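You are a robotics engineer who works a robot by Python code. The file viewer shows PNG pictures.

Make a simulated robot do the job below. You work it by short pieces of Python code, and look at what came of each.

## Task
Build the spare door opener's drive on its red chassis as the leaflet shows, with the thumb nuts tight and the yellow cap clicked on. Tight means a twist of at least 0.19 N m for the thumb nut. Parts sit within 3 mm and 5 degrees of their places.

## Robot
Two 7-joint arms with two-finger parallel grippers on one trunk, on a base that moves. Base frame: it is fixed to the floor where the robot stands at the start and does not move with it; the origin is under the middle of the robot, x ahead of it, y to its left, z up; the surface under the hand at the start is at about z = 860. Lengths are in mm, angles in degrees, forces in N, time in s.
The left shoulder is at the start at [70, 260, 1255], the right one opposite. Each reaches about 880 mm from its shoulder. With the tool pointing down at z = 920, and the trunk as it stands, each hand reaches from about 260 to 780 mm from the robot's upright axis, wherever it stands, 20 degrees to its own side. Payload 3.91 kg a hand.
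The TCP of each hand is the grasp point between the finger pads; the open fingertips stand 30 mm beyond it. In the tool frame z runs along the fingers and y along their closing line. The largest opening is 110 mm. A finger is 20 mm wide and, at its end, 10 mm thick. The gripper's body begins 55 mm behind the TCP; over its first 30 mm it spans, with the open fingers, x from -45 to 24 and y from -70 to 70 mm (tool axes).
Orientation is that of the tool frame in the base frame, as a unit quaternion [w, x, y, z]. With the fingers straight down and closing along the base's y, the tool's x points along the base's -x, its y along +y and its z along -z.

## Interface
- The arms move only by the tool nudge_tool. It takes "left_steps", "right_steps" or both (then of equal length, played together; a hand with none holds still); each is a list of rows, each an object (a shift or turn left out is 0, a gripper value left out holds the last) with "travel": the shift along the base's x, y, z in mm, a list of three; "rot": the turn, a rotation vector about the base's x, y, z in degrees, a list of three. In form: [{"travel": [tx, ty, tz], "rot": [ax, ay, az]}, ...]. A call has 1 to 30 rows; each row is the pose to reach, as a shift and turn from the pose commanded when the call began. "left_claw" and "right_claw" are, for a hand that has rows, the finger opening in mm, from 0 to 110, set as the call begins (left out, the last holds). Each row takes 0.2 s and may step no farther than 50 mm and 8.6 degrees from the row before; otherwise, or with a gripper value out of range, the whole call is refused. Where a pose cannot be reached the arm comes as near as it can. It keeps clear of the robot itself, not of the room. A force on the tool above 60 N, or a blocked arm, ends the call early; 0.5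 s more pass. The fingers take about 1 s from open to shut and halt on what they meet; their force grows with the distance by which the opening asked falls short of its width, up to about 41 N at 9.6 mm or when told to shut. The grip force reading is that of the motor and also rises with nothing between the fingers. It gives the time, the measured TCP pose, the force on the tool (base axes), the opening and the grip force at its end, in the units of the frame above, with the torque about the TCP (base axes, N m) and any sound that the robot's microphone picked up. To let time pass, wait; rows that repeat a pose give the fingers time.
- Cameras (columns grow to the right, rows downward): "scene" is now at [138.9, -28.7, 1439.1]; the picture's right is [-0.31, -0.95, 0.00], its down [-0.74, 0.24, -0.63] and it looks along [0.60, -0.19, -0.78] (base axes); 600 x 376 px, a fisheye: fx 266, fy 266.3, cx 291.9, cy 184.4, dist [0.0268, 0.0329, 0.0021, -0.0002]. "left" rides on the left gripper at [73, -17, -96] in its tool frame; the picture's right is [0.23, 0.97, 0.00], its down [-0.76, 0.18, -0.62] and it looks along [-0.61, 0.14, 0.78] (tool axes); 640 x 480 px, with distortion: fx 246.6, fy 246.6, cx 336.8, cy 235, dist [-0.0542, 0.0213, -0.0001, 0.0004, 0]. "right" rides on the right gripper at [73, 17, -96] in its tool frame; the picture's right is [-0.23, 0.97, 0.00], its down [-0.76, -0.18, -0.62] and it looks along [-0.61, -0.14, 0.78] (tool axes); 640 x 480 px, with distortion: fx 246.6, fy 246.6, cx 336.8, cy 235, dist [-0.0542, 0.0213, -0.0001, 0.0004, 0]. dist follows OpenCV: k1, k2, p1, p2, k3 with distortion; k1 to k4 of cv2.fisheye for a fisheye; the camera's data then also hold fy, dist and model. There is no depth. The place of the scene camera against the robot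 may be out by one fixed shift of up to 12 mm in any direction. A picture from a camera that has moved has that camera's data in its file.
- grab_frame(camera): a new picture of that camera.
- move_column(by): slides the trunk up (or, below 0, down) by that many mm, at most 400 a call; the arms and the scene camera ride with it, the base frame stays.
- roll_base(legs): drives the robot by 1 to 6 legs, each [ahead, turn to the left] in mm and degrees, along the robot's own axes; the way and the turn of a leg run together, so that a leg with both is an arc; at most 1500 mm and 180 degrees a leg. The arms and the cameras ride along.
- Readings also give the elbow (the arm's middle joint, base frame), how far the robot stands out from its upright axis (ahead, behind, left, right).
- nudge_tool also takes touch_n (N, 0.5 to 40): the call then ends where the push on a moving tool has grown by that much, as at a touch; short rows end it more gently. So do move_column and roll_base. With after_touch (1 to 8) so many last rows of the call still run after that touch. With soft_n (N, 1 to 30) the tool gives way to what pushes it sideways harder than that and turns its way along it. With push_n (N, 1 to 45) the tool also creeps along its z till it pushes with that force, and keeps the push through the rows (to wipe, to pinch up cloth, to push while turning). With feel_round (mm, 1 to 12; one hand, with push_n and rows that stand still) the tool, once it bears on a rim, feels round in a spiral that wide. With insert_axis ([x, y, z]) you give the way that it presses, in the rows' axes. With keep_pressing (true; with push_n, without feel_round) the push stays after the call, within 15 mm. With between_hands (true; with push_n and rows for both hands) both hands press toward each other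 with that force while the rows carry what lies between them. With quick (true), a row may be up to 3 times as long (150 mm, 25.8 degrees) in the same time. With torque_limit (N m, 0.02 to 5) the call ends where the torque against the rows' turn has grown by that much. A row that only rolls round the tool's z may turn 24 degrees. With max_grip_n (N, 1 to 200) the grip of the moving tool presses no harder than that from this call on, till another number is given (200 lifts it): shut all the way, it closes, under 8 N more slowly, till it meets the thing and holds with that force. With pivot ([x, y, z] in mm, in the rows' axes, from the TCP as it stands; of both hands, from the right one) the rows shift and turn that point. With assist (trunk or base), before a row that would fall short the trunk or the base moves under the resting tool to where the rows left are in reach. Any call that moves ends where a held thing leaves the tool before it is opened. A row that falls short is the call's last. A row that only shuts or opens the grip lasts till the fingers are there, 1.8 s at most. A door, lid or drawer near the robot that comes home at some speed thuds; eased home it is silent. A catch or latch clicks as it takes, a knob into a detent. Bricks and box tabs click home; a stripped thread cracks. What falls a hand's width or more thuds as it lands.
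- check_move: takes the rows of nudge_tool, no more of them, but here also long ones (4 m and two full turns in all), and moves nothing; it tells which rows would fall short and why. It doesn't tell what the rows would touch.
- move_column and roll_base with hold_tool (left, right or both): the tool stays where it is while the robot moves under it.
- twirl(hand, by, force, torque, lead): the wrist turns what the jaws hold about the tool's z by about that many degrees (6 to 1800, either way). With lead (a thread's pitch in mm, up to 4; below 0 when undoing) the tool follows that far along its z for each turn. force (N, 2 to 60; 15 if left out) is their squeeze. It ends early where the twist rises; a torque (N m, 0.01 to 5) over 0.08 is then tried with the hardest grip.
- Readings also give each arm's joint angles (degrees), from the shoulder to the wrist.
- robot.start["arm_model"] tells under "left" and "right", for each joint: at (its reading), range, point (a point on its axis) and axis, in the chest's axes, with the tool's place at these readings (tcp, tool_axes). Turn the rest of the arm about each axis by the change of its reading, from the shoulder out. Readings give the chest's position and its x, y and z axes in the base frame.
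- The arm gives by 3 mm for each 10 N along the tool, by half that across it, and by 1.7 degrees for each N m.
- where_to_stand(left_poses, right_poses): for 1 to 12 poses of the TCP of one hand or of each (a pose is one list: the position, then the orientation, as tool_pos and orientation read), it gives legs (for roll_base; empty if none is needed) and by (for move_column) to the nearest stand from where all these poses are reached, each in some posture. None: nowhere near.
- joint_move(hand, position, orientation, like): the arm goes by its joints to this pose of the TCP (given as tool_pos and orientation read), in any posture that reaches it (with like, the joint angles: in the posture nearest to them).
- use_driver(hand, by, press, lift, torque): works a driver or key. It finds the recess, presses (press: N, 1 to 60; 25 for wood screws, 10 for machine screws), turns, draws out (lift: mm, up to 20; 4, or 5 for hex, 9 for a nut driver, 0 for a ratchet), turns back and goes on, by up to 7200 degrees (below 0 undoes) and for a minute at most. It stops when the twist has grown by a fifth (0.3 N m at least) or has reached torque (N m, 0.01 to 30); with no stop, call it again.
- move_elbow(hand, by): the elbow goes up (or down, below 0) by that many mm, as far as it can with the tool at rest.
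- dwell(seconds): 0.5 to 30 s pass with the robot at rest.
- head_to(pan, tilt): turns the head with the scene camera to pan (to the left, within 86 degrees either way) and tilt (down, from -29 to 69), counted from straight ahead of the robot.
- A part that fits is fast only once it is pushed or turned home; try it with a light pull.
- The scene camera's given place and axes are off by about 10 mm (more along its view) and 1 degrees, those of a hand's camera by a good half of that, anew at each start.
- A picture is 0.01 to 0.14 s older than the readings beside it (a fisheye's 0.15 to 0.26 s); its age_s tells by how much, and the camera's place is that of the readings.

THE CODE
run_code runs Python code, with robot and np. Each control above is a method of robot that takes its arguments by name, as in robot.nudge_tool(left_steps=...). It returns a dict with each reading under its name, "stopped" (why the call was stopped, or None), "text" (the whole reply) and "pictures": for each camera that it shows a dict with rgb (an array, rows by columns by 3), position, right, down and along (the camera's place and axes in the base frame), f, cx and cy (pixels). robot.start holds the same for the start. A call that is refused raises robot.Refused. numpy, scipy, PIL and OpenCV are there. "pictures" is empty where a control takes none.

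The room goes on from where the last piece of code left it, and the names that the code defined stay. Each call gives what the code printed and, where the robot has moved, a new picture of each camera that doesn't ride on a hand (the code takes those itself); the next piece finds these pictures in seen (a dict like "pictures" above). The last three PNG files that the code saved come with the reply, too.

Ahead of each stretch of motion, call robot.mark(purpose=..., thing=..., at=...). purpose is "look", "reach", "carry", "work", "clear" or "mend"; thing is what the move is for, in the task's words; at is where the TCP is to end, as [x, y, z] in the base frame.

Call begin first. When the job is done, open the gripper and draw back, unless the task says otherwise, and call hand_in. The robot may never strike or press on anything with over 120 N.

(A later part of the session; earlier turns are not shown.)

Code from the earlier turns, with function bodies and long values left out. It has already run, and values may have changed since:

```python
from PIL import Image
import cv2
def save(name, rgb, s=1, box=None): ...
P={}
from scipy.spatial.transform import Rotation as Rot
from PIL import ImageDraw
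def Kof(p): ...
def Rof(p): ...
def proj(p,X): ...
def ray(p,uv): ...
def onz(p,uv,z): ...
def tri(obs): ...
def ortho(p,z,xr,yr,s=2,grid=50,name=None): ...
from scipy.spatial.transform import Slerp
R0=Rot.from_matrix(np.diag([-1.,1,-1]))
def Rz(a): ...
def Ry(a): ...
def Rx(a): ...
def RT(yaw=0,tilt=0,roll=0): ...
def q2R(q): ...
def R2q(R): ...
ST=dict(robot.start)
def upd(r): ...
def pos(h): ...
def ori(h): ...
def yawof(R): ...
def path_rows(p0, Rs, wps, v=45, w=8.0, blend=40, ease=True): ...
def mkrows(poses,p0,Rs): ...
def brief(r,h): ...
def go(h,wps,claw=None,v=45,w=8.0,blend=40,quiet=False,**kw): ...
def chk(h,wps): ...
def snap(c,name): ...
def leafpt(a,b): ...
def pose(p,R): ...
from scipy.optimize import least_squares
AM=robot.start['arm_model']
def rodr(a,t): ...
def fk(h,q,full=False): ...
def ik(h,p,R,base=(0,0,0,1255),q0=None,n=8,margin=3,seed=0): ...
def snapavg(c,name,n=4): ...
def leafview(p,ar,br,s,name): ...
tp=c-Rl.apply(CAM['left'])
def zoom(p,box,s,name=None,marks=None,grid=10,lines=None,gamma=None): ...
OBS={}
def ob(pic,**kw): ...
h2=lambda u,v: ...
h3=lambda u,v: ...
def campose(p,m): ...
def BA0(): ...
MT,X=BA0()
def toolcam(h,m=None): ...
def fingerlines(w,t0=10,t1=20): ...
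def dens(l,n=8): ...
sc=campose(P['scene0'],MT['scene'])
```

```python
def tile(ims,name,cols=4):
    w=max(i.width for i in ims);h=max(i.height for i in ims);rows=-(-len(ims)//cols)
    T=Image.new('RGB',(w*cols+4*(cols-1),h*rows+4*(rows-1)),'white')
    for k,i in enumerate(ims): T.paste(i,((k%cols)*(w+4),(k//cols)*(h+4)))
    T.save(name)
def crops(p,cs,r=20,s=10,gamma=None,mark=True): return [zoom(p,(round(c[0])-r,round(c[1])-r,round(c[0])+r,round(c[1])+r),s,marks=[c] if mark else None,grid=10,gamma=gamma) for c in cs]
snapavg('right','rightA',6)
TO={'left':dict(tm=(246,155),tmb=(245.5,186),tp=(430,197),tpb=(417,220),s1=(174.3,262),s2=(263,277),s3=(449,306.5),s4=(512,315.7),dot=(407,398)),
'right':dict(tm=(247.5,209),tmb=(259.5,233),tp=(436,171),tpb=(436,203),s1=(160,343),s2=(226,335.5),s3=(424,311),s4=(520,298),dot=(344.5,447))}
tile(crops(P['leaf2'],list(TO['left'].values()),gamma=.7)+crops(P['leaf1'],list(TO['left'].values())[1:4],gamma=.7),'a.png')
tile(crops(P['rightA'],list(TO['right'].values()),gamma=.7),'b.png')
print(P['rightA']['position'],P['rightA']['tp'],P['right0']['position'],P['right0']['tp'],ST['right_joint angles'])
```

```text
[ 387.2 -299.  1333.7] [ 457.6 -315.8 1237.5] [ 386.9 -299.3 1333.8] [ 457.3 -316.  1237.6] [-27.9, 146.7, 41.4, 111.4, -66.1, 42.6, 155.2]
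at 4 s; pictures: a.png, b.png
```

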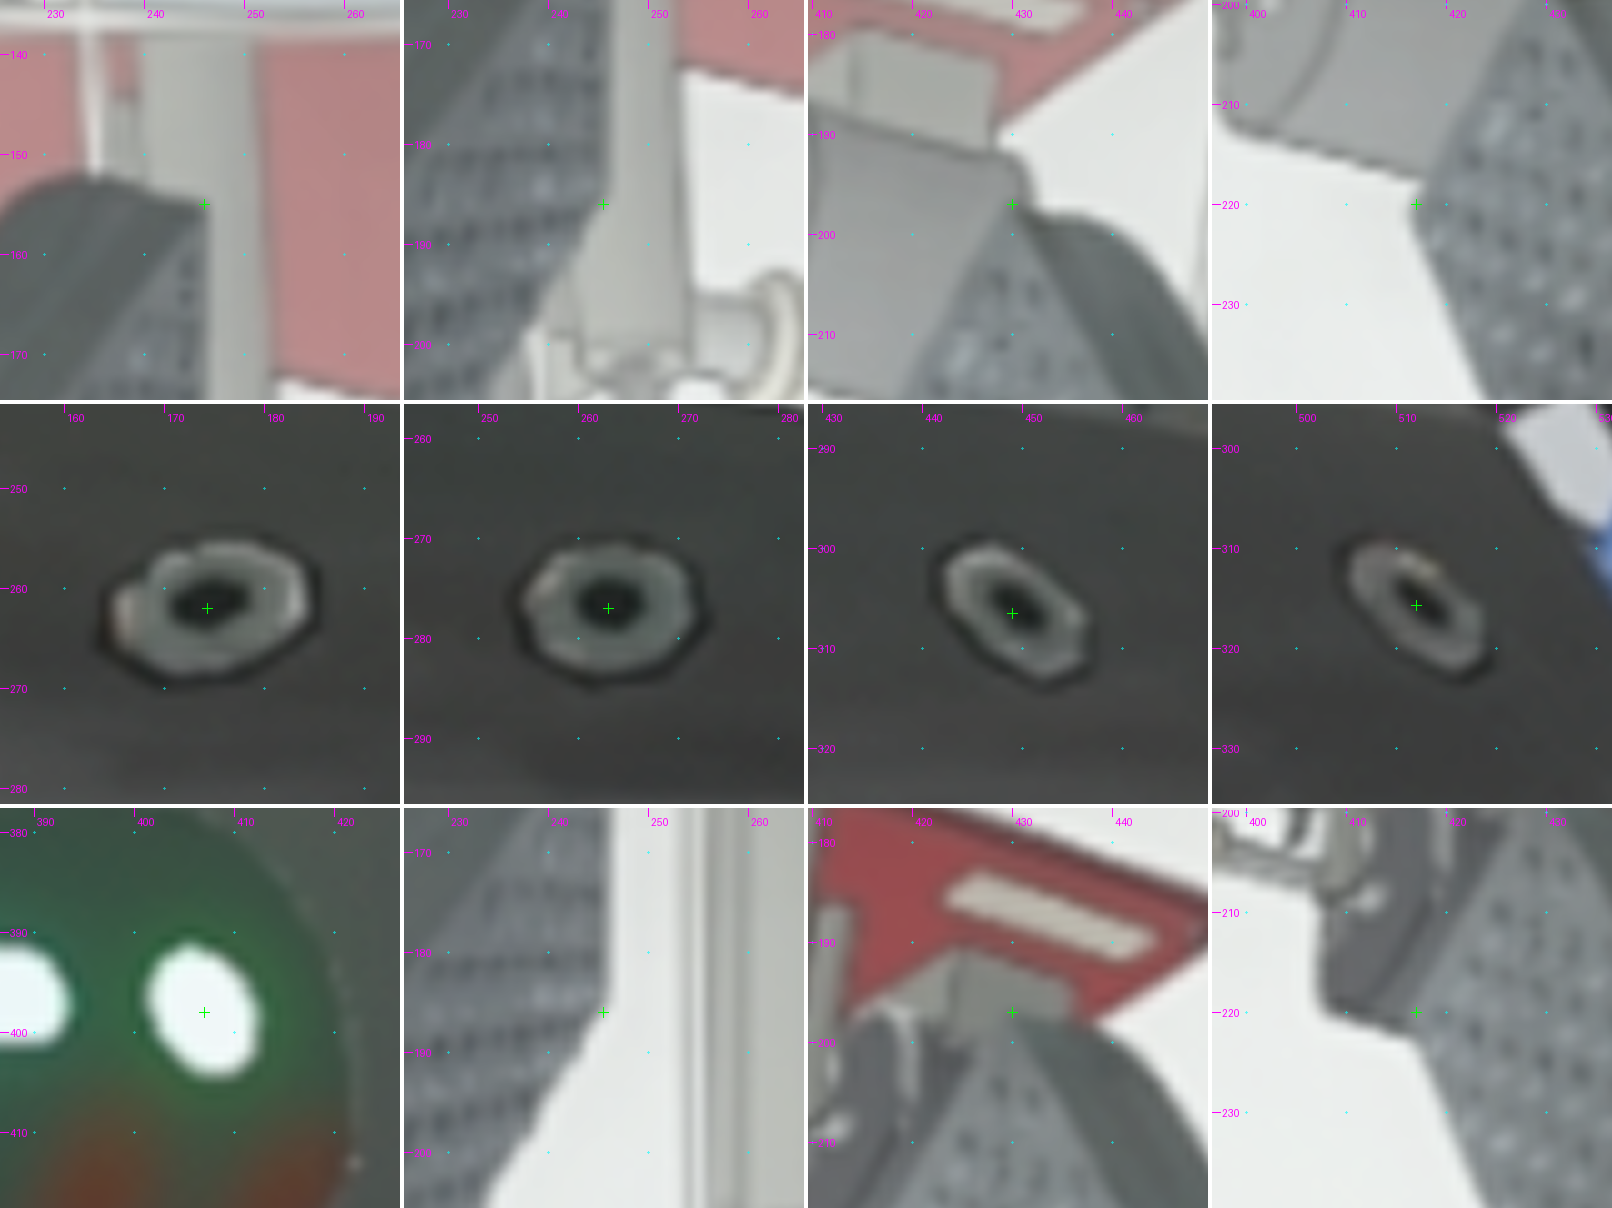

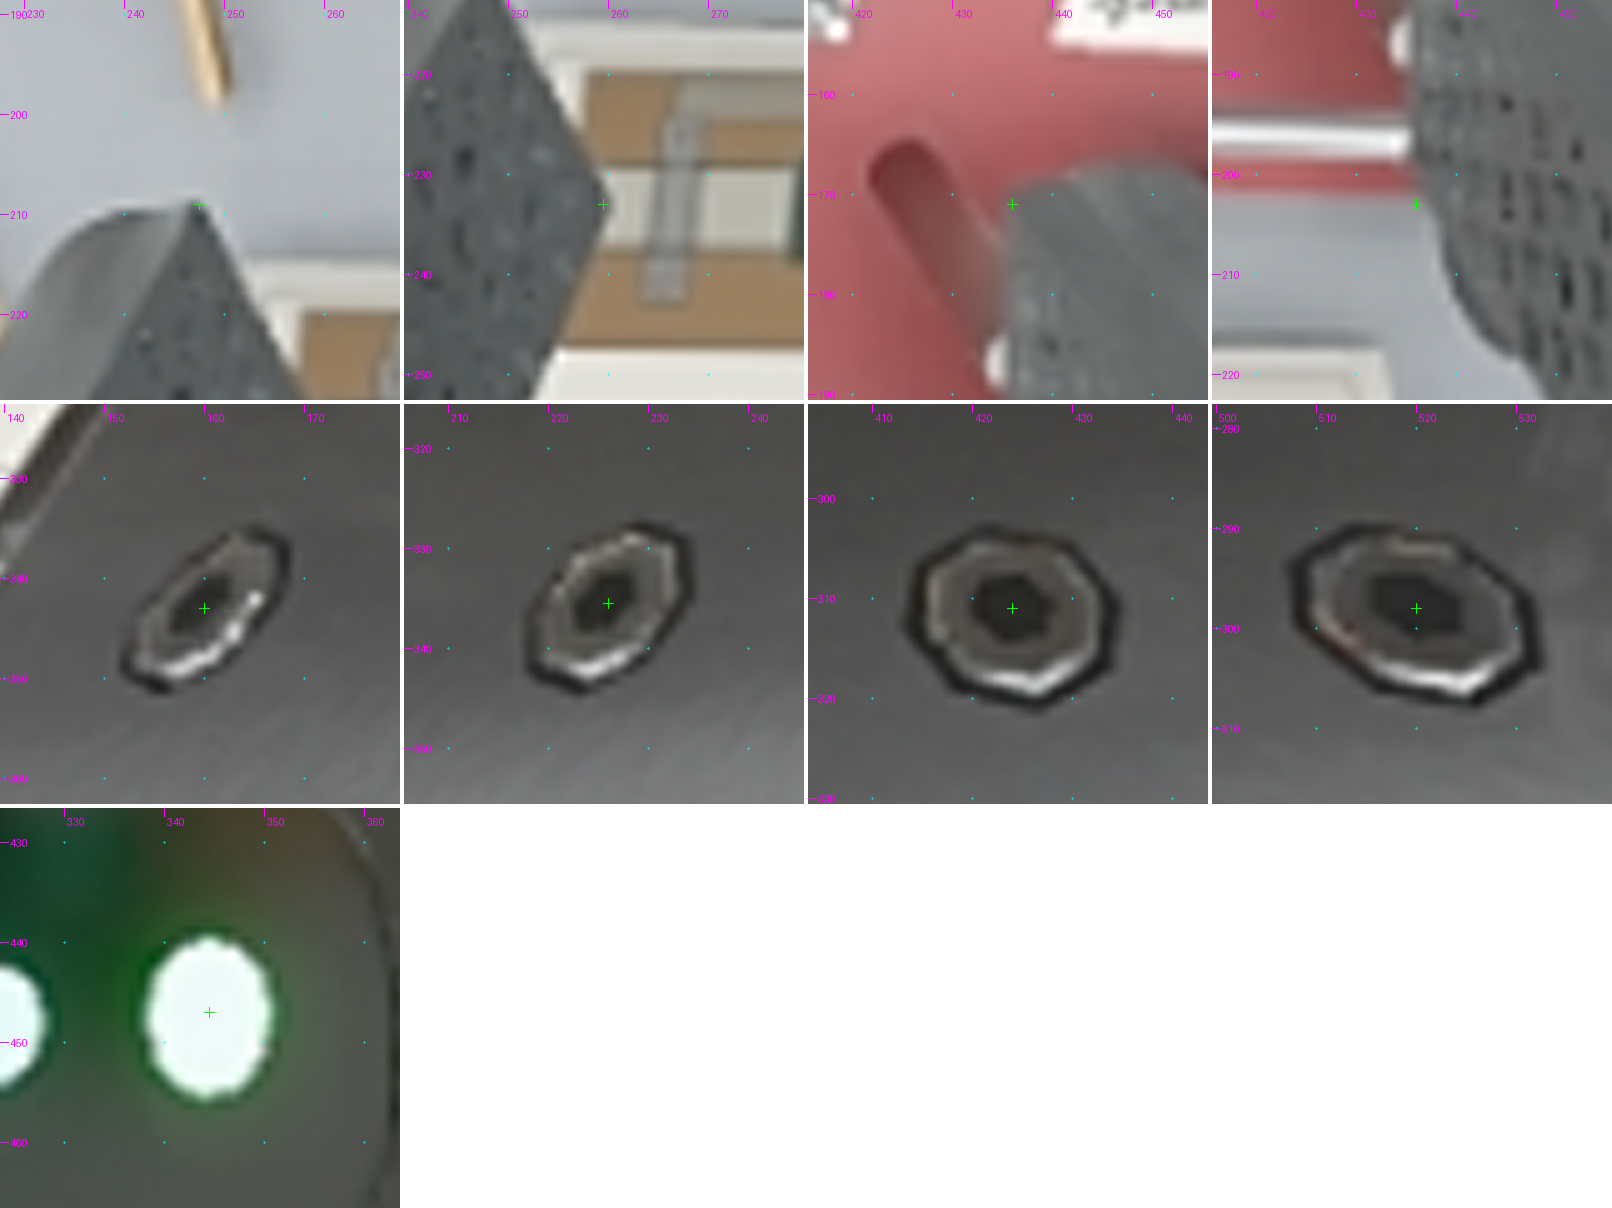

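```python
TO={'left':dict(tm=(246.4,155),tmb=(246.3,185.3),tp=(429.8,196.8),tpb=(416.2,220.8),s1=(174.4,261.5),s2=(263.2,276.7),s3=(449.2,306.2),s4=(512.2,315.5),dot=(406.9,397.8)),
'right':dict(tm=(247.5,208.7),tmb=(260.3,233),tp=(435.6,170.2),tpb=(435.6,201),s1=(159.8,342.7),s2=(225.7,335.2),s3=(424,310.8),s4=(520,297.8),dot=(344.5,447.5))}
TO2=[]   # extra (hand, tool point, pixel, sigma)
def toolpose(p,src):
    if src=='read': return p['tp'],p['tR'].as_matrix()
    tc=TC0[p['cam']];R=Rot.from_matrix(Rof(p).T@Rof(tc)).as_matrix()
    if src=='pic': return p['position']-R@tc['position'],R
    return p['tp'],R
TC0={h:toolcam(h) for h in ('left','right')}
for h in TC0:
    TC0[h]['right'],TC0[h]['down'],TC0[h]['along']=Rot.from_matrix(Rof(TC0[h])).as_matrix()
SRC='mix'
def wcam(p,M=None,dp=None):
    M=M or MT
    if p['cam']=='scene':
        q=campose(p,M['scene'])
        return campose(q,dp) if dp is not None else q
    t,R=toolpose(p,SRC)
    if dp is not None: t=t+dp[:3];R=Rot.from_rotvec(np.radians(dp[3:])).as_matrix()@R
    tc=campose(TC0[p['cam']],M[p['cam']]);q=dict(p);q['position']=t+R@tc['position'];q['right'],q['down'],q['along']=Rof(tc)@R.T;q['T']=(t,R)
    return q
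def toolres(M,g):
    r=[]
    pts=dict(tm=[g[7],-54.9,g[8]],tmb=[-g[7],-54.9,g[8]],tp=[g[7],54.9,g[8]],tpb=[-g[7],54.9,g[8]],s1=[g[0],-g[3],g[1]],s2=[g[0],-g[2],g[1]],s3=[g[0],g[2],g[1]],s4=[g[0],g[3],g[1]],dot=g[4:7])
    tcs={h:campose(TC0[h],M[h]) for h in TC0}
    for h in TO:
        ns=list(TO[h]);sg=np.array([.7 if n in('tmb','tpb') else .3 for n in ns])
        r.append(((proj(tcs[h],np.array([pts[n] for n in ns]))-np.array([TO[h][n] for n in ns]))/sg[:,None]).ravel())
    for h,pt,uv,sg in TO2: r.append((proj(tcs[h],[np.sign(pt[0])*g[7],pt[1],g[8]])-uv)/sg)
    r.append([(g[7]-10)/1,(g[8]-30)/.7])
    return np.concatenate(r)
G0=np.array([24,-55,25,50,24,10,-85,10,30.]);DP={};VERT=[('pF','sF'),('pR','sR'),('pL','sL')];LEVEL=[('pF','pR','pL'),('sF','sR','sL'),('bFL','bFR','bBR','bBL'),('n1','n2','n3'),('g1','g2','g3'),('plA','plB','plF')]
SIG={}
def BA(verbose=True,sp=.7,sr=.15):
    global MT,X,G0,DP
    cnt={}
    for k in OBS:
        for n in OBS[k]: cnt[n]=cnt.get(n,0)+1
    names=[n for n in cnt if cnt[n]>1];cams=['scene','left','right'];pics=list(OBS)
    X0=np.array([X[n] if n in X else tri([(wcam(P[k]),OBS[k][n]) for k in OBS if n in OBS[k]])[0] for n in names])
    o=27+6*len(pics);ix={n:i for i,n in enumerate(names)}
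    pre={k:([ix[n] for n in OBS[k] if n in ix],np.array([OBS[k][n] for n in OBS[k] if n in ix])) for k in pics}
    sg=np.array([SIG.get(k,[sp]*3+[sr]*3) for k in pics]);cache={}
    def f(x,rep=False):
        Ma=x[:18].reshape(3,6);M=dict(zip(cams,Ma));D=x[27:o].reshape(-1,6);XX=x[o:].reshape(-1,3)
        key=x[:27].tobytes()
        if key not in cache: cache[key]=toolres(M,x[18:27])
        r=[Ma[0,:3]/8,Ma[0,3:]/.7,Ma[1:,:3].ravel()/4,Ma[1:,3:].ravel()/.45,cache[key],(D/sg).ravel()]
        if rep: print('tool res',np.round(cache[key],1))
        for i,k in enumerate(pics):
            key=(k,M[P[k]['cam']].tobytes(),D[i].tobytes())
            if key not in cache: cache[key]=wcam(P[k],M,D[i])
            k2=key+(XX[pre[k][0]].tobytes(),)
            if k2 not in cache: cache[k2]=proj(cache[key],XX[pre[k][0]])-pre[k][1]
            e_=cache[k2];r.append(e_.ravel()/.35)
            if rep:
                j=np.argmax(np.abs(e_).max(1));print(k,'rms %.2f'%np.sqrt((e_**2).mean()),'worst',names[pre[k][0][j]],e_[j],'dp',D[i])
        for a,b in VERT:
            if a in ix and b in ix: r.append((XX[ix[a],:2]-XX[ix[b],:2])/.15)
        for L in LEVEL:
            z=np.array([XX[ix[a],2] for a in L if a in ix])
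            if len(z)>1: r.append((z-z.mean())/.2)
        return np.concatenate(r)
    s=least_squares(f,np.r_[np.concatenate([MT[c] for c in cams]),G0,np.concatenate([DP.get(k,np.zeros(6)) for k in pics]),X0.ravel()],loss='soft_l1',f_scale=1.5,max_nfev=40)
    x=s.x;MT=dict(zip(cams,x[:18].reshape(3,6)));G0=x[18:27];DP=dict(zip(pics,x[27:o].reshape(-1,6)));X=dict(zip(names,x[o:].reshape(-1,3)))
    print('cost',s.cost)
    if verbose:
        f(x,True);print(MT,G0);sd=np.sqrt(np.diag(np.linalg.inv(s.jac.T@s.jac)));print('sd',sd[:18].reshape(3,6))
def PX(*ns):
    for n in (ns or X):
        if n in X: print(n,X[n])
BA();PX()
```

```text
cost 22.76731368948907
tool res [ 0.2  0.2 -0.6  0.1 -0.4  0.4  0.1  0.8  0.   0.4 -0.2 -0.2  0.2 -0.6
  0.1 -0.1  0.   0.1 -0.2  0.6  0.3  0.4 -0.1 -1.4 -0.3 -1.4 -0.4 -0.5
  0.6  0.2  0.2  0.9 -0.2 -0.2 -0.  -0.1 -0.4  0.1]
right0 rms 0.12 worst n1 [-0.01  0.37] dp [ 0.38 -0.12  0.4   0.07 -0.16 -0.2 ]
scene0 rms 0.18 worst hexn [-0.59 -0.08] dp [-0.04 -0.01  0.06  0.01  0.03 -0.01]
left0 rms 0.08 worst n1 [ 0.09 -0.16] dp [-0.45  0.09 -0.36  0.11  0.13  0.  ]
{'scene': array([-6.59, -1.32, 10.23,  0.31,  0.73, -0.17]), 'left': array([-1.51,  4.52, -2.92, -0.85,  0.17, -0.71]), 'right': array([-0.29, -1.32,  0.48,  0.16, -0.57, -0.15])} [ 23.27 -62.25  24.71  45.06  24.6    6.37 -85.86   9.57  30.06]
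sd [[2.04 3.38 1.62 0.34 0.21 0.19]
 [0.33 0.89 0.61 0.32 0.12 0.07]
 [0.31 0.87 0.6  0.3  0.12 0.08]]
boss [ 592.06 -224.51  876.99]
pF [ 543.68 -211.79  944.09]
sF [ 543.68 -211.79  959.48]
pR [ 590.69 -277.88  944.06]
sR [ 590.69 -277.89  959.44]
bFR [ 524.49 -268.78  867.39]
shT [ 609.03 -395.04  970.1 ]
shB [ 610.55 -396.05  875.21]
bFL [582.15 -52.37 867.4 ]
bush [508.63   7.31 877.16]
n1 [584.24  26.31 869.41]
gear [ 460.63 -144.91  881.16]
wash [ 400.09 -245.9   865.93]
org [ 330.1  -524.01  867.16]
hexn [ 320.23 -447.26  865.66]
w2 [ 342.   -655.96  858.13]
spr [ 303.28 -827.33  868.1 ]
blue [ 887.64 -132.57  869.77]
plC [652.11 140.14 870.71]
plA [600.84 127.59 861.24]
plB [704.67 129.66 861.27]
plF [651.58 190.77 861.23]
worm [ 633.51 -235.42  924.7 ]
pL [ 616.77 -176.91  944.09]
n2 [538.03 237.07 869.39]
n3 [790.93 406.6  869.4 ]
g1 [629.36 276.87 868.16]
g2 [653.25 369.1  868.16]
g3 [711.86 253.24 868.15]
at 4 s; pictures: none, as the robot has not moved
```

```python
import time
t0=time.time()
def best(h,p,R,base,n=6,margin=4):
    s=ik(h,p,R,base,n=n,margin=margin,q0=np.array(ST[h+'_joint angles']));e_=min(a for a,b in s);return round(e_),round(s[0][0])
T_={'blue':([888,-133,892],-104),'boss':([592,-224,907],-45),'bossHi':([592,-224,1040],-45),'org':([330,-524,892],-45),'gear':([461,-145,900],-30),'wash':([400,-246,893],-30),'spr':([303,-827,892],-70),'cap':([235,-880,892],-70),'n3':([791,407,892],0),'bush':([509,7,897],-30),'n2':([538,237,892],-15),'plate':([652,140,892],0)}
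for base in [(200,0,0,1255),(200,0,0,1155),(170,-25,-15,1200),(200,-30,-15,1200)]:
    print(base)
    for h,ks in (('left',['blue','boss','bossHi','gear','wash','n3','bush','n2']),('right',['blue','boss','bossHi','org','gear','wash','spr','cap'])):
        print('  ',h,{k:best(h,T_[k][0],RT(T_[k][1]),base) for k in ks})
print(time.time()-t0)
sc=wcam(P['scene0']);rc=wcam(P['right0']);lc=wcam(P['left0'])
print(onz(rc,h2(864,435),860),onz(lc,h2(245,316),860),onz(lc,h2(258,455),860),onz(lc,h2(253,322),860))
print([onz(sc,h3(*u),859) for u in [(680,795),(1380,737),(115,770)]])
d=ray(sc,h3(806,150));print([sc['position']+d*(z-sc['position'][2])/d[2] for z in (1095,1105)])
```

```text
(200, 0, 0, 1255)
   left {'blue': (76, 81), 'boss': (60, 60), 'bossHi': (58, 58), 'gear': (47, 47), 'wash': (65, 100), 'n3': (0, 0), 'bush': (36, 36), 'n2': (9, 9)}
   right {'blue': (0, 370), 'boss': (50, 129), 'bossHi': (50, 158), 'org': (0, 0), 'gear': (101, 159), 'wash': (77, 121), 'spr': (0, 3), 'cap': (0, 0)}
(200, 0, 0, 1155)
   left {'blue': (74, 74), 'boss': (59, 59), 'bossHi': (54, 54), 'gear': (66, 66), 'wash': (108, 118), 'n3': (0, 0), 'bush': (55, 55), 'n2': (24, 24)}
   right {'blue': (0, 348), 'boss': (50, 142), 'bossHi': (53, 147), 'org': (15, 15), 'gear': (123, 163), 'wash': (118, 142), 'spr': (0, 0), 'cap': (0, 1)}
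(170, -25, -15, 1200)
   left {'blue': (2, 23), 'boss': (0, 0), 'bossHi': (0, 2), 'gear': (0, 79), 'wash': (80, 80), 'n3': (0, 0), 'bush': (64, 64), 'n2': (32, 32)}
   right {'blue': (67, 438), 'boss': (133, 177), 'bossHi': (1, 167), 'org': (5, 5), 'gear': (176, 184), 'wash': (113, 124), 'spr': (2, 9), 'cap': (0, 12)}
(200, -30, -15, 1200)
   left {'blue': (6, 6), 'boss': (0, 5), 'bossHi': (3, 6), 'gear': (6, 93), 'wash': (82, 93), 'n3': (0, 0), 'bush': (71, 71), 'n2': (48, 51)}
   right {'blue': (53, 427), 'boss': (0, 174), 'bossHi': (0, 172), 'org': (12, 12), 'gear': (179, 189), 'wash': (113, 134), 'spr': (1, 1), 'cap': (0, 3)}
17.3198139667511
[ 743.76 -163.27  860.  ] [ 758.33 -171.45  860.  ] [ 934.94 -207.38  860.  ] [ 762.93 -165.75  860.  ]
[array([410.15,  41.55, 859.  ]), array([ 256.7 , -538.61,  859.  ]), array([559.02, 612.52, 859.  ])]
[array([ 965.42, -217.62, 1095.  ]), array([ 941.16, -211.9 , 1105.  ])]
at 4 s; pictures: none, as the robot has not moved
```

```python
def fkb(h,Q):
    m=AM[h];N=len(Q);R=np.tile(np.eye(3),(N,1,1));t=np.zeros((N,3));pts=[];axs=[]
    for i in range(7):
        a=m['ax'][i];pt=m['pt'][i];pts.append(R@pt+t);axs.append(R@a)
        K=np.array([[0,-a[2],a[1]],[a[2],0,-a[0]],[-a[1],a[0],0]]);th=np.radians(Q[:,i]-m['at'][i])[:,None,None]
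        Ri=np.eye(3)+np.sin(th)*K+(1-np.cos(th))*(K@K);ti=pt-Ri@pt
        t=np.einsum('nij,nj->ni',R,ti)+t;R=R@Ri
    return R@np.array(m['tcp'])+t,R@np.array(m['tool_axes']).T,np.stack(pts,1),np.stack(axs,1)
def ikb(h,pc,Rc,Q,margin=3,it=80,freeyaw=False):
    rg=np.array(AM[h]['range']);lo=rg[:,0]+margin;hi=rg[:,1]-margin
    if freeyaw: lo[6]=-1e3;hi[6]=1e3
    Q=np.clip(Q,lo,hi)
    for k in range(it):
        p,R,pts,axs=fkb(h,Q);E=np.c_[pc-p,200*Rot.from_matrix(Rc@R.transpose(0,2,1)).as_rotvec()]
        J=np.concatenate([np.cross(axs,p[:,None]-pts),200*axs],2).transpose(0,2,1)*np.pi/180
        for rep in range(2):
            dq=np.einsum('nji,nj->ni',J,np.linalg.solve(J@J.transpose(0,2,1)+.05*np.eye(6),E[...,None])[...,0])
            blk=((Q<=lo+1e-6)&(dq<0))|((Q>=hi-1e-6)&(dq>0));J=J*~blk[:,None,:]
        dq*=np.minimum(1,15/(np.abs(dq).max(1,keepdims=True)+1e-9));Q=np.clip(Q+dq,lo,hi)
    return Q,np.linalg.norm(E,axis=1),pts
def sols(h,p,R,base,n=40,margin=3,freeyaw=False):
    Rb=Rz(base[2]).as_matrix();pc=Rb.T@(np.array(p,float)-[base[0],base[1],base[3]]);Rc=Rb.T@R.as_matrix();rg=np.array(AM[h]['range'])
    Q=np.random.default_rng(0).uniform(rg[:,0],rg[:,1],(n,7));Q[0]=ST[h+'_joint angles']
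    return ikb(h,pc,Rc,Q,margin,freeyaw=freeyaw)
t0=time.time()
xs=np.arange(800,-1,-50);ys=np.arange(900,-401,-50);rg=np.array(AM['left']['range']);n=14
for dz in (-260,-360,-460,-530):
    G=np.array([[x,y,dz] for x in xs for y in ys],float);pc=np.repeat(G,n,0)
    Q=np.random.default_rng(0).uniform(rg[:,0],rg[:,1],(len(pc),7));Q[::n]=robot.start['left_joint angles'];Q[1::n]=np.array(robot.start['right_joint angles'])*[1,1,1,1,1,1,1]
    Q,E,pts=ikb('left',pc,R0.as_matrix(),Q,2,60,True);E=E.reshape(len(xs),len(ys),n)
    print('dz',dz,'y from 900 to -400')
    for i,x in enumerate(xs): print('%4d '%x+''.join(('|' if ys[j]==0 else '')+('#' if E[i,j,0]<1 else 'o' if E[i,j].min()<1 else '.') for j in range(len(ys))))
print(time.time()-t0)
```

```text
dz -260 y from 900 to -400
 800 ..................|.........
 750 ...........oooo...|.........
 700 ........ooo#####oo|o........
 650 ......oo##########|#........
 600 .....o############|##.......
 550 ...oo#############|##.......
 500 ...o##############|###......
 450 ..o###############|###......
 400 .o################|###......
 350 .o##oooo####..####|###......
 300 ooooooooo#.......#|###......
 250 o#o####oo.........|##.......
 200 o##o###o..........|#........
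 150 oooooooo..........|.........
 100 #ooooooo..........|.........
  50 #o##oooo..........|.........
   0 #o#ooooo..........|.........
dz -360 y from 900 to -400
 800 ..................|.........
 750 ..................|.........
 700 .........ooo###ooo|.........
 650 .......o##########|o........
 600 .....o############|#........
 550 ....o#############|##.......
 500 ...o##############|###......
 450 ..o###############|###......
 400 ..################|###......
 350 .o################|###......
 300 .###########..####|###......
 250 ##########......##|##.......
 200 #########........#|#........
 150 #########.........|.........
 100 ######o##.........|.........
  50 ##oooo#o#.........|.........
   0 #oo##o#o#.........|.........
dz -460 y from 900 to -400
 800 ..................|.........
 750 ..................|.........
 700 ...........oooo...|.........
 650 ........o########o|o........
 600 ......o###########|#o.......
 550 .....#############|##.......
 500 ....##############|###......
 450 ...###############|###......
 400 ..################|###......
 350 ..################|###o.....
 300 .#################|###o.....
 250 .#################|##.o.....
 200 .#################|##.o.....
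 150 .###########...###|...oo....
 100 .##########....oo.|...oo....
  50 .##########....oo.|....#....
   0 .o##########...oo.|...o#....
dz -530 y from 900 to -400
 800 ..................|.........
 750 ..................|.........
 700 ..................|.........
 650 ..........oo##oo..|.........
 600 ........##########|o........
 550 ......############|#o.......
 500 .....#############|###......
 450 ....##############|###......
 400 ...###############|###......
 350 ...###############|###o.....
 300 ..################|###o.....
 250 ..################|###o.....
 200 ..################|###o#....
 150 .#################|##oo#....
 100 .o################|oooo#....
  50 .o##########o#oooo|ooo##....
   0 .#############oooo|ooo##....
13.146304607391357
at 4 s; pictures: none, as the robot has not moved
```

```python
robot.mark(purpose='reach',thing='bronze bushing',at=[509,7,900])
p0=pos('left');p1=np.array([512,10,975.]);R1=RT(-30)
f_=0.36
Rm=Slerp([0,1],Rot.concatenate([ori('left'),R1]))(f_+.1)
go('left',[(p0+(p1-p0)*f_,Rm)])
p=snapavg('left','L1',6)
save('a.png',p['rgb'][::-1,::-1][180:].copy(),2.5)
leafview(p,(-10,430),(-10,130),4,'b.png')
go('left',[(p1,R1)],claw=56)
p=snapavg('left','L2',4)
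zoom(p,(0,0,640,320),2.5,'c.png',grid=20,marks=proj(wcam(p),np.array(list(X.values()))))
```

```text
left t 5.1 pos [718.2, 111.9, 1052.4] yaw -29.2 z [0.315, -0.09, -0.945] F [0.1, -0.3, -0.6] T [0.06, 0.0, -0.03] w 109.8 gf 0.1 J [103.9, 6.1, -115.0, 57.8, -61.4, 12.3, 117.7] stop None
    left joints allow a turn about the tool's z of : [310.0, -70.0]
left t 7.0 pos [510.1, 5.7, 973.6] yaw -30.1 z [-0.001, 0.002, -1.0] F [0.0, 1.1, 0.4] T [-0.04, 0.01, 0.02] w 55.9 gf 0.1 J [100.3, -1.5, -110.3, 86.9, -70.1, 11.6, 148.3] stop None
    left joints allow a turn about the tool's z of : [340.0, -30.0]
at 7 s; pictures: scene, a.png, b.png, c.png
```

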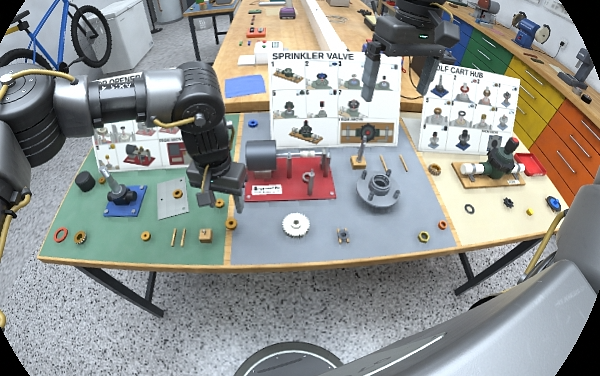

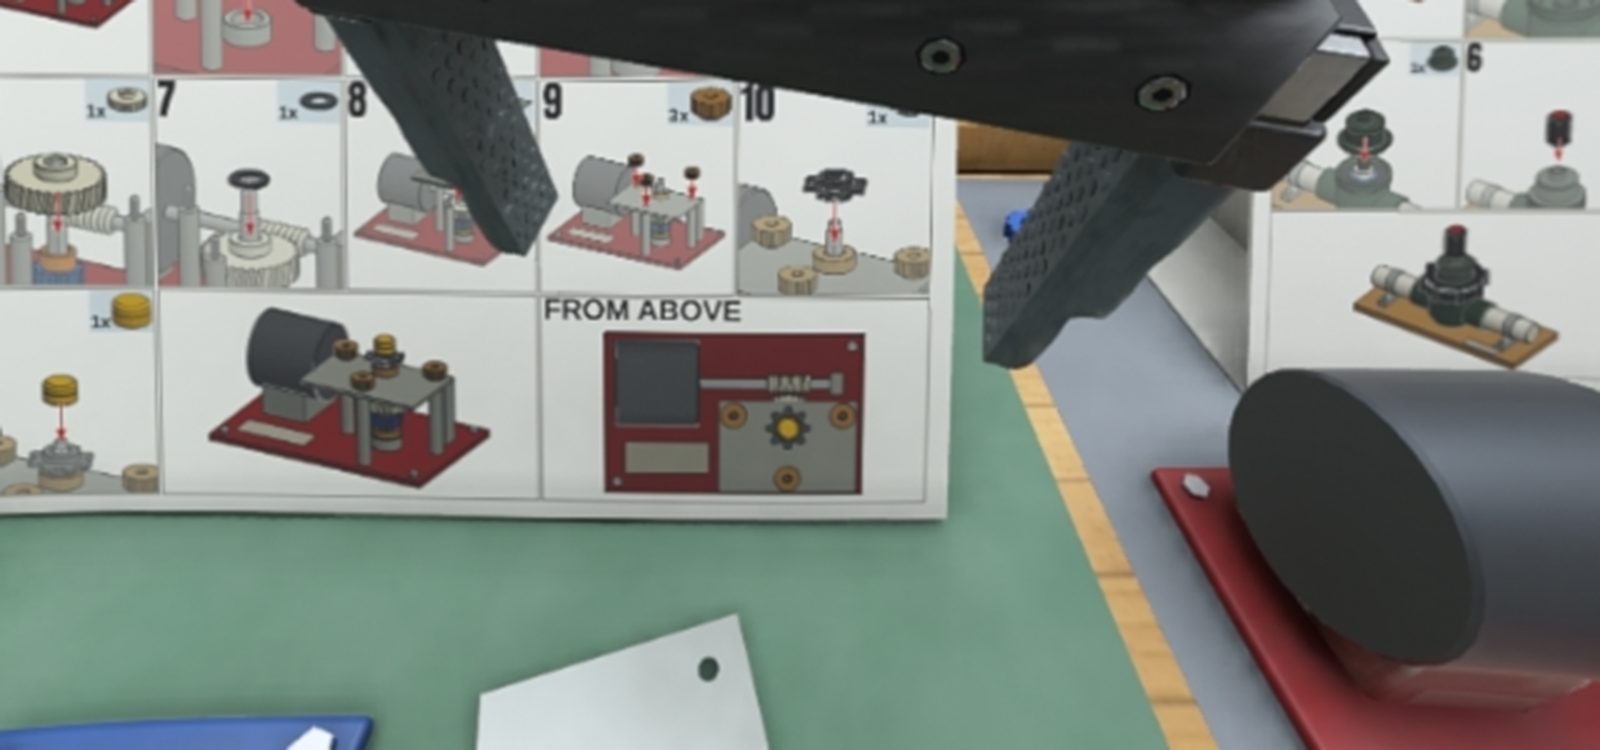

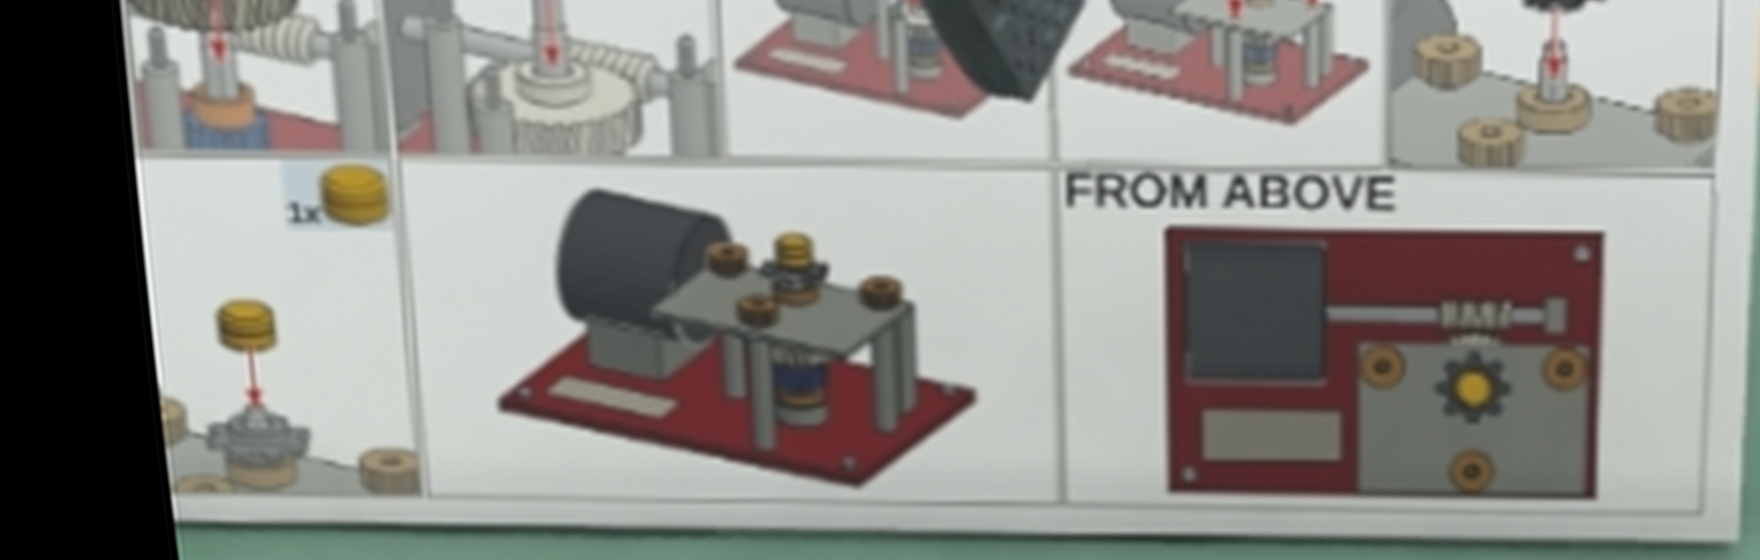

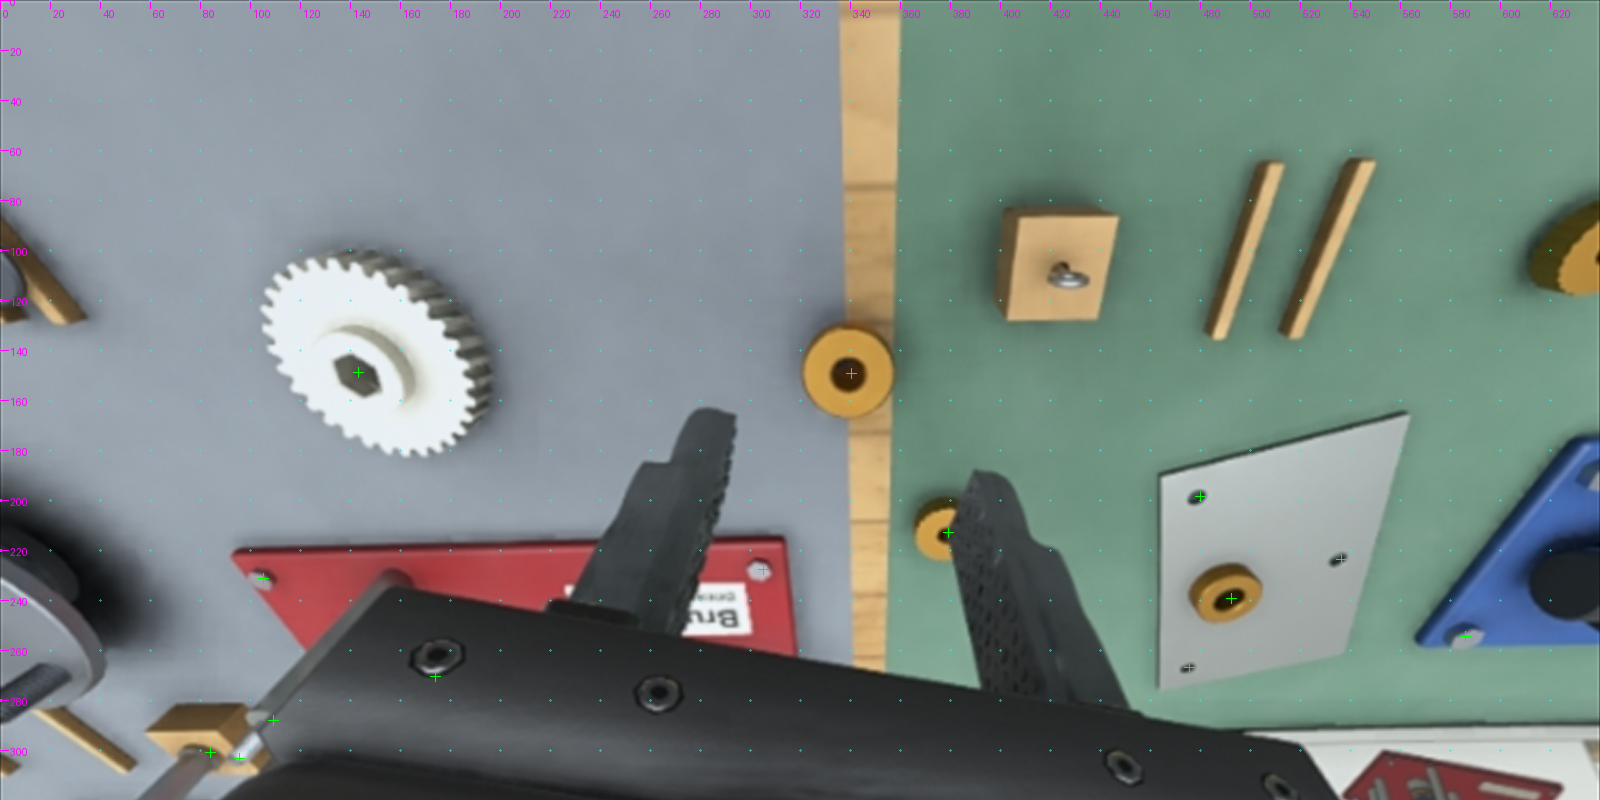

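```python
for k in ['left0','leaf1','leaf2','L1','L2']:
    print(k,toolpose(P[k],'pic')[0],P[k]['tp'],toolpose(P[k],'pic')[0]-P[k]['tp'])
r=robot.check_move(left_steps=[{'travel':[0,0,-10]}]);print(r.keys())
p=snapavg('left','L2b',4);print(toolpose(p,'pic')[0],ST['chest position'],seen['scene']['position'])
def circ(c,r,n=72,R=None):
    a=np.linspace(0,2*np.pi,n);v=np.c_[r*np.cos(a),r*np.sin(a),0*a]
    return np.array(c)+(v if R is None else v@R.T)
def showpts(k,ns,name,r=15,s=10,cols=5,gamma=None):
    q=wcam(P[k],None,DP.get(k));cs=[proj(q,X[n]) for n in ns];print({n:c.round(1).tolist() for n,c in zip(ns,cs)});tile(crops(P[k],cs,r,s,gamma),name,cols)
showpts('L2b',['bush','gear','plA','plB','plC','plF','bFL','bFR','g1'],'a.png')
showpts('L2',['bush','gear','plA','plB','plC'],'b.png')
tile(crops(P['L1'],[proj(wcam(P['L1']),X['plB']),(161,105)],15)+crops(p,[proj(campose(TC0['left'],MT['left']),[G0[7],s*27.95,G0[8]]) for s in (-1,1)],15),'c.png')
```

```text
left0 [ 570.17  194.16 1189.77] [ 568.6  195.3 1190.4] [ 1.57 -1.14 -0.63]
leaf1 [ 865.06  300.81 1097.22] [ 863.6  302.3 1097.8] [ 1.46 -1.49 -0.58]
leaf2 [ 833.14  165.09 1093.65] [ 831.1  166.2 1095. ] [ 2.04 -1.11 -1.35]
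L1 [ 718.62  110.92 1050.68] [ 718.2  111.9 1052.4] [ 0.42 -0.98 -1.72]
L2 [511.88   5.21 973.15] [510.1   5.7 973.6] [ 1.78 -0.49 -0.45]
dict_keys(['stopped', 'text', 'every row is in reach', 'pictures'])
[511.88   5.21 973.15] [0.6, -0.9, 1255.7] [ 139.2  -28.3 1439. ]
{'bush': [340.2, 148.9], 'gear': [143.2, 148.6], 'plA': [479.7, 198.4], 'plB': [475.5, 266.7], 'plC': [492.1, 239.1], 'plF': [536.1, 223.4], 'bFL': [304.9, 227.4], 'bFR': [105.3, 231.2], 'g1': [644.9, 189.5]}
{'bush': [340.2, 148.9], 'gear': [143.2, 148.6], 'plA': [479.7, 198.4], 'plB': [475.5, 266.7], 'plC': [492.1, 239.1]}
at 7 s; pictures: scene, a.png, b.png, c.png
```

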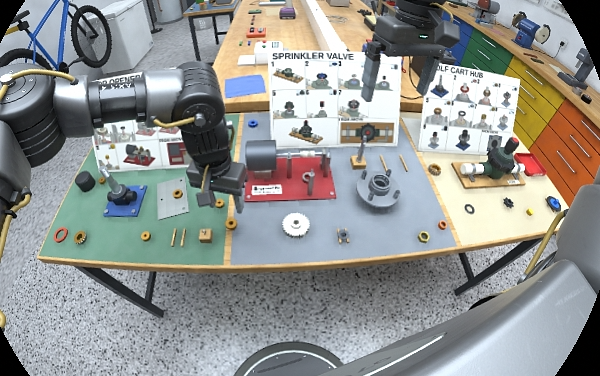

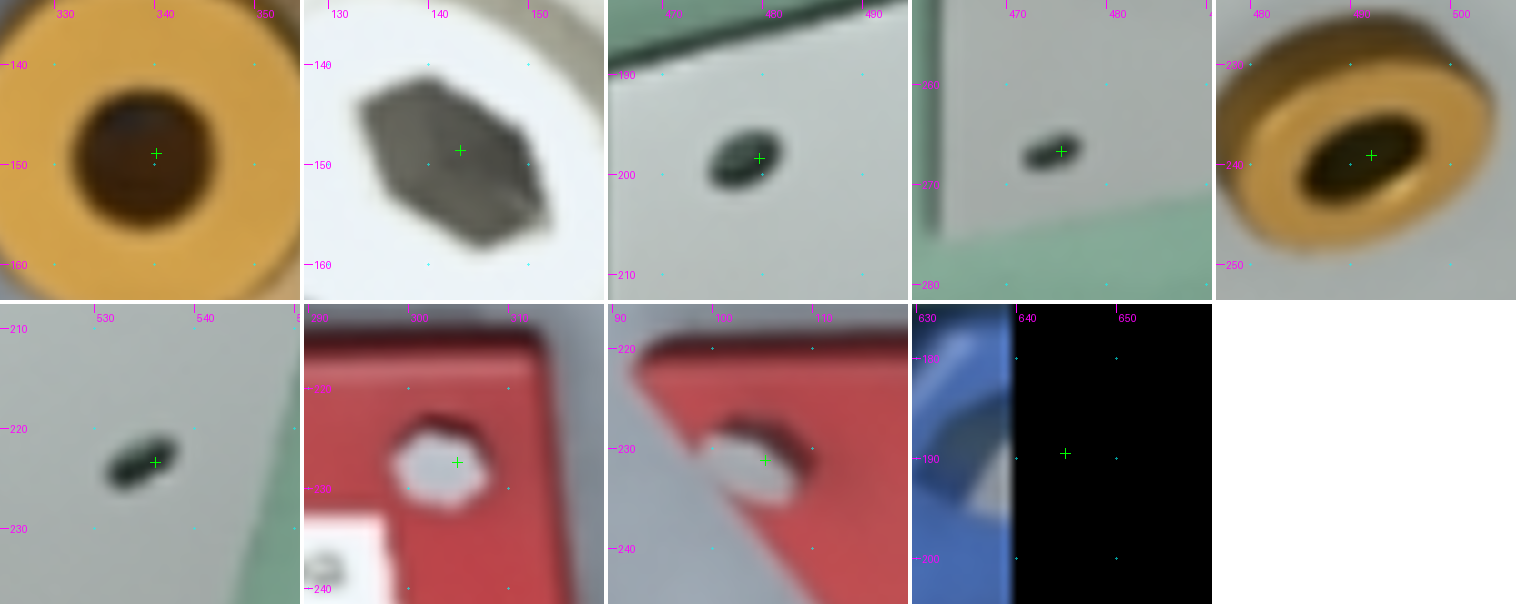

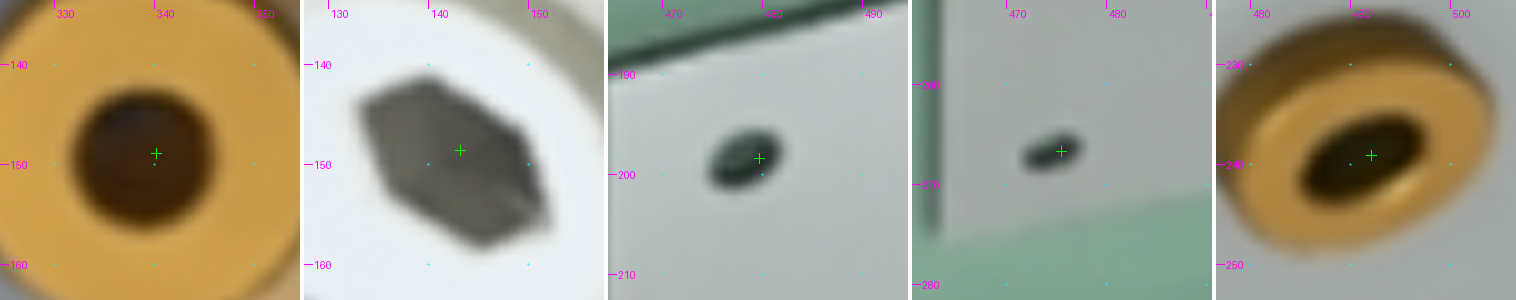

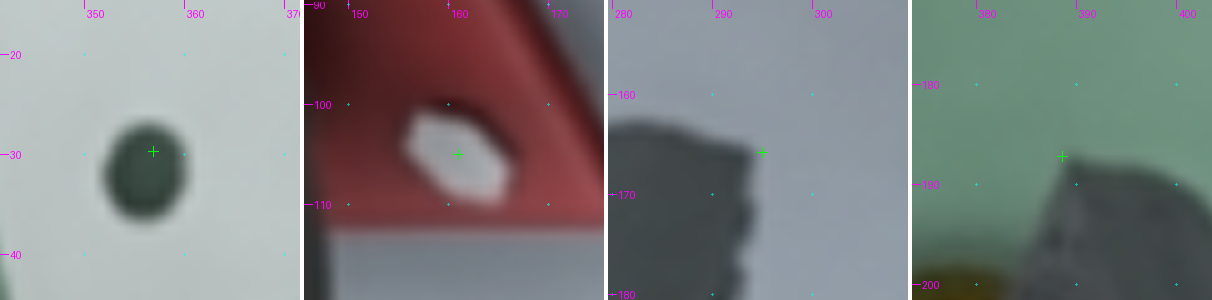

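```python
ob('L2',bush=(338.9,149.5),gear=(142.6,149.9),plA=(478.3,198.7),plB=(474.6,267.0),plC=(491.2,239.7),plF=(534.8,223.6),bFL=(303.2,228.1),bFR=(103.8,232.2))
ob('L1',plB=(356.1,31.9),bBL=(161,105.3))
ob('left0',bBL=h2(324,291.5))
TO2+= [('left',[1,-27.95],np.array([294.5,165.6]),.4),('left',[1,27.95],np.array([389.2,187.1]),.4)]
for SRC in ('mix','pic'):
    BA();PX('bush','boss','plA','sF','gear','w2')
from scipy.ndimage import map_coordinates,gaussian_filter
def edgefit(q,c,r,w=1.5,arc=None,fixr=False,it=3,n=72,R=None,ret=False,sign=0):
    # fit a horizontal circle (centre c, radius r) to colour edges
    img=q['rgb'].astype(float);c=np.array(c,float);R=np.eye(3) if R is None else R
    a=np.linspace(0,2*np.pi,n,endpoint=False)
    if arc is not None: a=np.concatenate([np.radians(np.arange(a0,a1,360/n)) for a0,a1 in arc])
    dv=np.c_[np.cos(a),np.sin(a),0*a]@R.T
    for k in range(it):
        t=np.arange(-w-.6,w+.61,.1);uv=proj(q,c+dv[:,None]*(r+t)[None,:,None])
        v=np.stack([map_coordinates(img[...,j],[uv[...,1],uv[...,0]],order=3) for j in range(3)],-1)
        dvv=v[:,6:]-v[:,:-6];g=np.linalg.norm(dvv,axis=2) if not sign else np.maximum(sign*dvv.sum(2),1e-6);tt=t[3:-3]
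        j=g.argmax(1);gm=g.max(1);wg=np.maximum(g-.7*gm[:,None],0)*(np.abs(tt[None]-tt[j][:,None])<1);te=(wg*tt).sum(1)/wg.sum(1)
        E=np.c_[np.cos(a),np.sin(a)]*(r+te)[:,None];wt=np.minimum(1,gm/np.median(gm))
        s=least_squares(lambda x:wt*(np.linalg.norm(E-x[:2],axis=1)-(r if fixr else x[2])),[0,0,r],loss='cauchy',f_scale=.2)
        c=c+R@np.r_[s.x[:2],0];r=r if fixr else s.x[2];w=max(.8,w*.6)
    return c,round(float(r),2),round(float(np.median(np.abs(s.fun))),2)
def W_(k): return wcam(P[k],None,DP.get(k))
q=W_('L2');print(edgefit(q,X['bush'],15),edgefit(q,X['bush'],6),edgefit(q,X['plC'],14),edgefit(q,X['plC'],6),edgefit(q,X['plA'],3.5))
print(q['T'][0])
tile([zoom(P['right0'],(520,65,560,105),12,gamma=.7),zoom(P['scene0'],(211,203,251,243),12,gamma=.7),zoom(P['left0'],(188,0,228,40),12,gamma=.7)],'a.png',3)
leafview(P['leaf1'],(90,180),(180,280),12,'b.png')
```

```text
cost 27.766323157706662
tool res [ 0.1  0.1 -0.6  0.2 -0.2  0.2  0.1  0.8  0.   0.5 -0.3 -0.2  0.1 -0.7
  0.2 -0.2  0.   0.1 -0.3  0.5  0.3  0.5  0.1 -1.6 -0.2 -1.3 -0.3 -0.5
  0.6  0.2  0.2  0.9 -0.2 -0.2 -0.  -0.1  1.3  0.4 -1.5  0.2 -0.4 -0.1]
right0 rms 0.12 worst n1 [-0.01  0.35] dp [ 0.5  -0.23  0.5   0.02 -0.23 -0.21]
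scene0 rms 0.19 worst hexn [-0.63 -0.08] dp [-0.04 -0.01  0.06  0.02  0.03 -0.01]
left0 rms 0.11 worst plB [0.24 0.12] dp [-0.41 -0.11 -0.07 -0.01  0.07 -0.02]
L2 rms 0.09 worst bFL [0.28 0.06] dp [ 0.21  0.3   0.07  0.08 -0.03 -0.01]
L1 rms 0.08 worst bBL [ 0.08 -0.12] dp [-0.35  0.02 -0.45  0.06  0.05 -0.02]
{'scene': array([-6.03, -1.6 , 10.69,  0.37,  0.73, -0.18]), 'left': array([-1.45,  4.58, -2.98, -0.86,  0.15, -0.7 ]), 'right': array([-0.3 , -1.26,  0.43,  0.15, -0.57, -0.15])} [ 23.31 -62.38  24.67  45.    24.66   6.37 -85.96   9.59  29.93]
sd [[1.87 3.17 1.43 0.3  0.2  0.18]
 [0.28 0.67 0.58 0.2  0.1  0.06]
 [0.27 0.66 0.58 0.2  0.1  0.07]]
bush [508.94   6.54 877.75]
boss [ 592.05 -225.15  878.55]
plA [601.22 126.61 861.66]
sF [ 543.79 -212.35  960.56]
gear [ 461.47 -145.42  881.46]
w2 [ 342.61 -655.69  859.38]
cost 25.55097099049475
tool res [ 0.1 -0.1 -0.6  0.1 -0.2  0.2  0.1  0.8  0.   0.4 -0.2 -0.2  0.2 -0.6
  0.1 -0.1  0.   0.1 -0.3  0.6  0.3  0.5  0.1 -1.4 -0.2 -1.3 -0.4 -0.5
  0.6  0.2  0.2  0.9 -0.2 -0.1 -0.  -0.1  1.3  0.4 -1.4  0.2 -0.4  0.1]
right0 rms 0.12 worst n1 [-0.01  0.34] dp [ 0.37 -0.2   0.3   0.02 -0.16 -0.18]
scene0 rms 0.19 worst hexn [-0.58 -0.07] dp [-0.05 -0.02  0.07  0.01  0.03 -0.01]
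left0 rms 0.09 worst bFL [-0.14 -0.18] dp [-0.4  -0.07 -0.27  0.01  0.1   0.01]
L2 rms 0.09 worst bFL [0.25 0.04] dp [-0.09  0.21  0.15  0.06 -0.    0.  ]
L1 rms 0.03 worst bBL [ 0.04 -0.05] dp [ 0.04  0.04 -0.13  0.03 -0.01 -0.01]
{'scene': array([-6.9 , -3.21, 12.41,  0.31,  0.8 , -0.22]), 'left': array([-1.51,  4.67, -2.82, -0.8 ,  0.17, -0.7 ]), 'right': array([-0.26, -1.16,  0.57,  0.23, -0.59, -0.16])} [ 23.17 -62.25  24.68  45.02  24.48   6.37 -85.84   9.58  30.06]
sd [[1.85 3.18 1.4  0.3  0.2  0.18]
 [0.27 0.66 0.58 0.2  0.1  0.06]
 [0.26 0.65 0.58 0.19 0.1  0.07]]
bush [510.14   5.99 877.79]
boss [ 593.33 -225.41  878.1 ]
plA [602.11 125.8  861.61]
sF [ 545.4  -212.62  960.12]
gear [ 462.89 -145.76  881.28]
w2 [ 344.22 -656.32  859.25]
(array([510.  ,   6.14, 877.79]), 14.19, 0.06) (array([510.15,   6.09, 877.79]), 5.73, 0.04) (array([652.66, 138.35, 871.36]), 13.99, 0.12) (array([653.25, 138.49, 871.36]), 6.42, 0.19) (array([601.77, 125.58, 861.61]), 3.38, 0.04)
[511.79   5.42 973.3 ]
at 7 s; pictures: a.png, b.png
```

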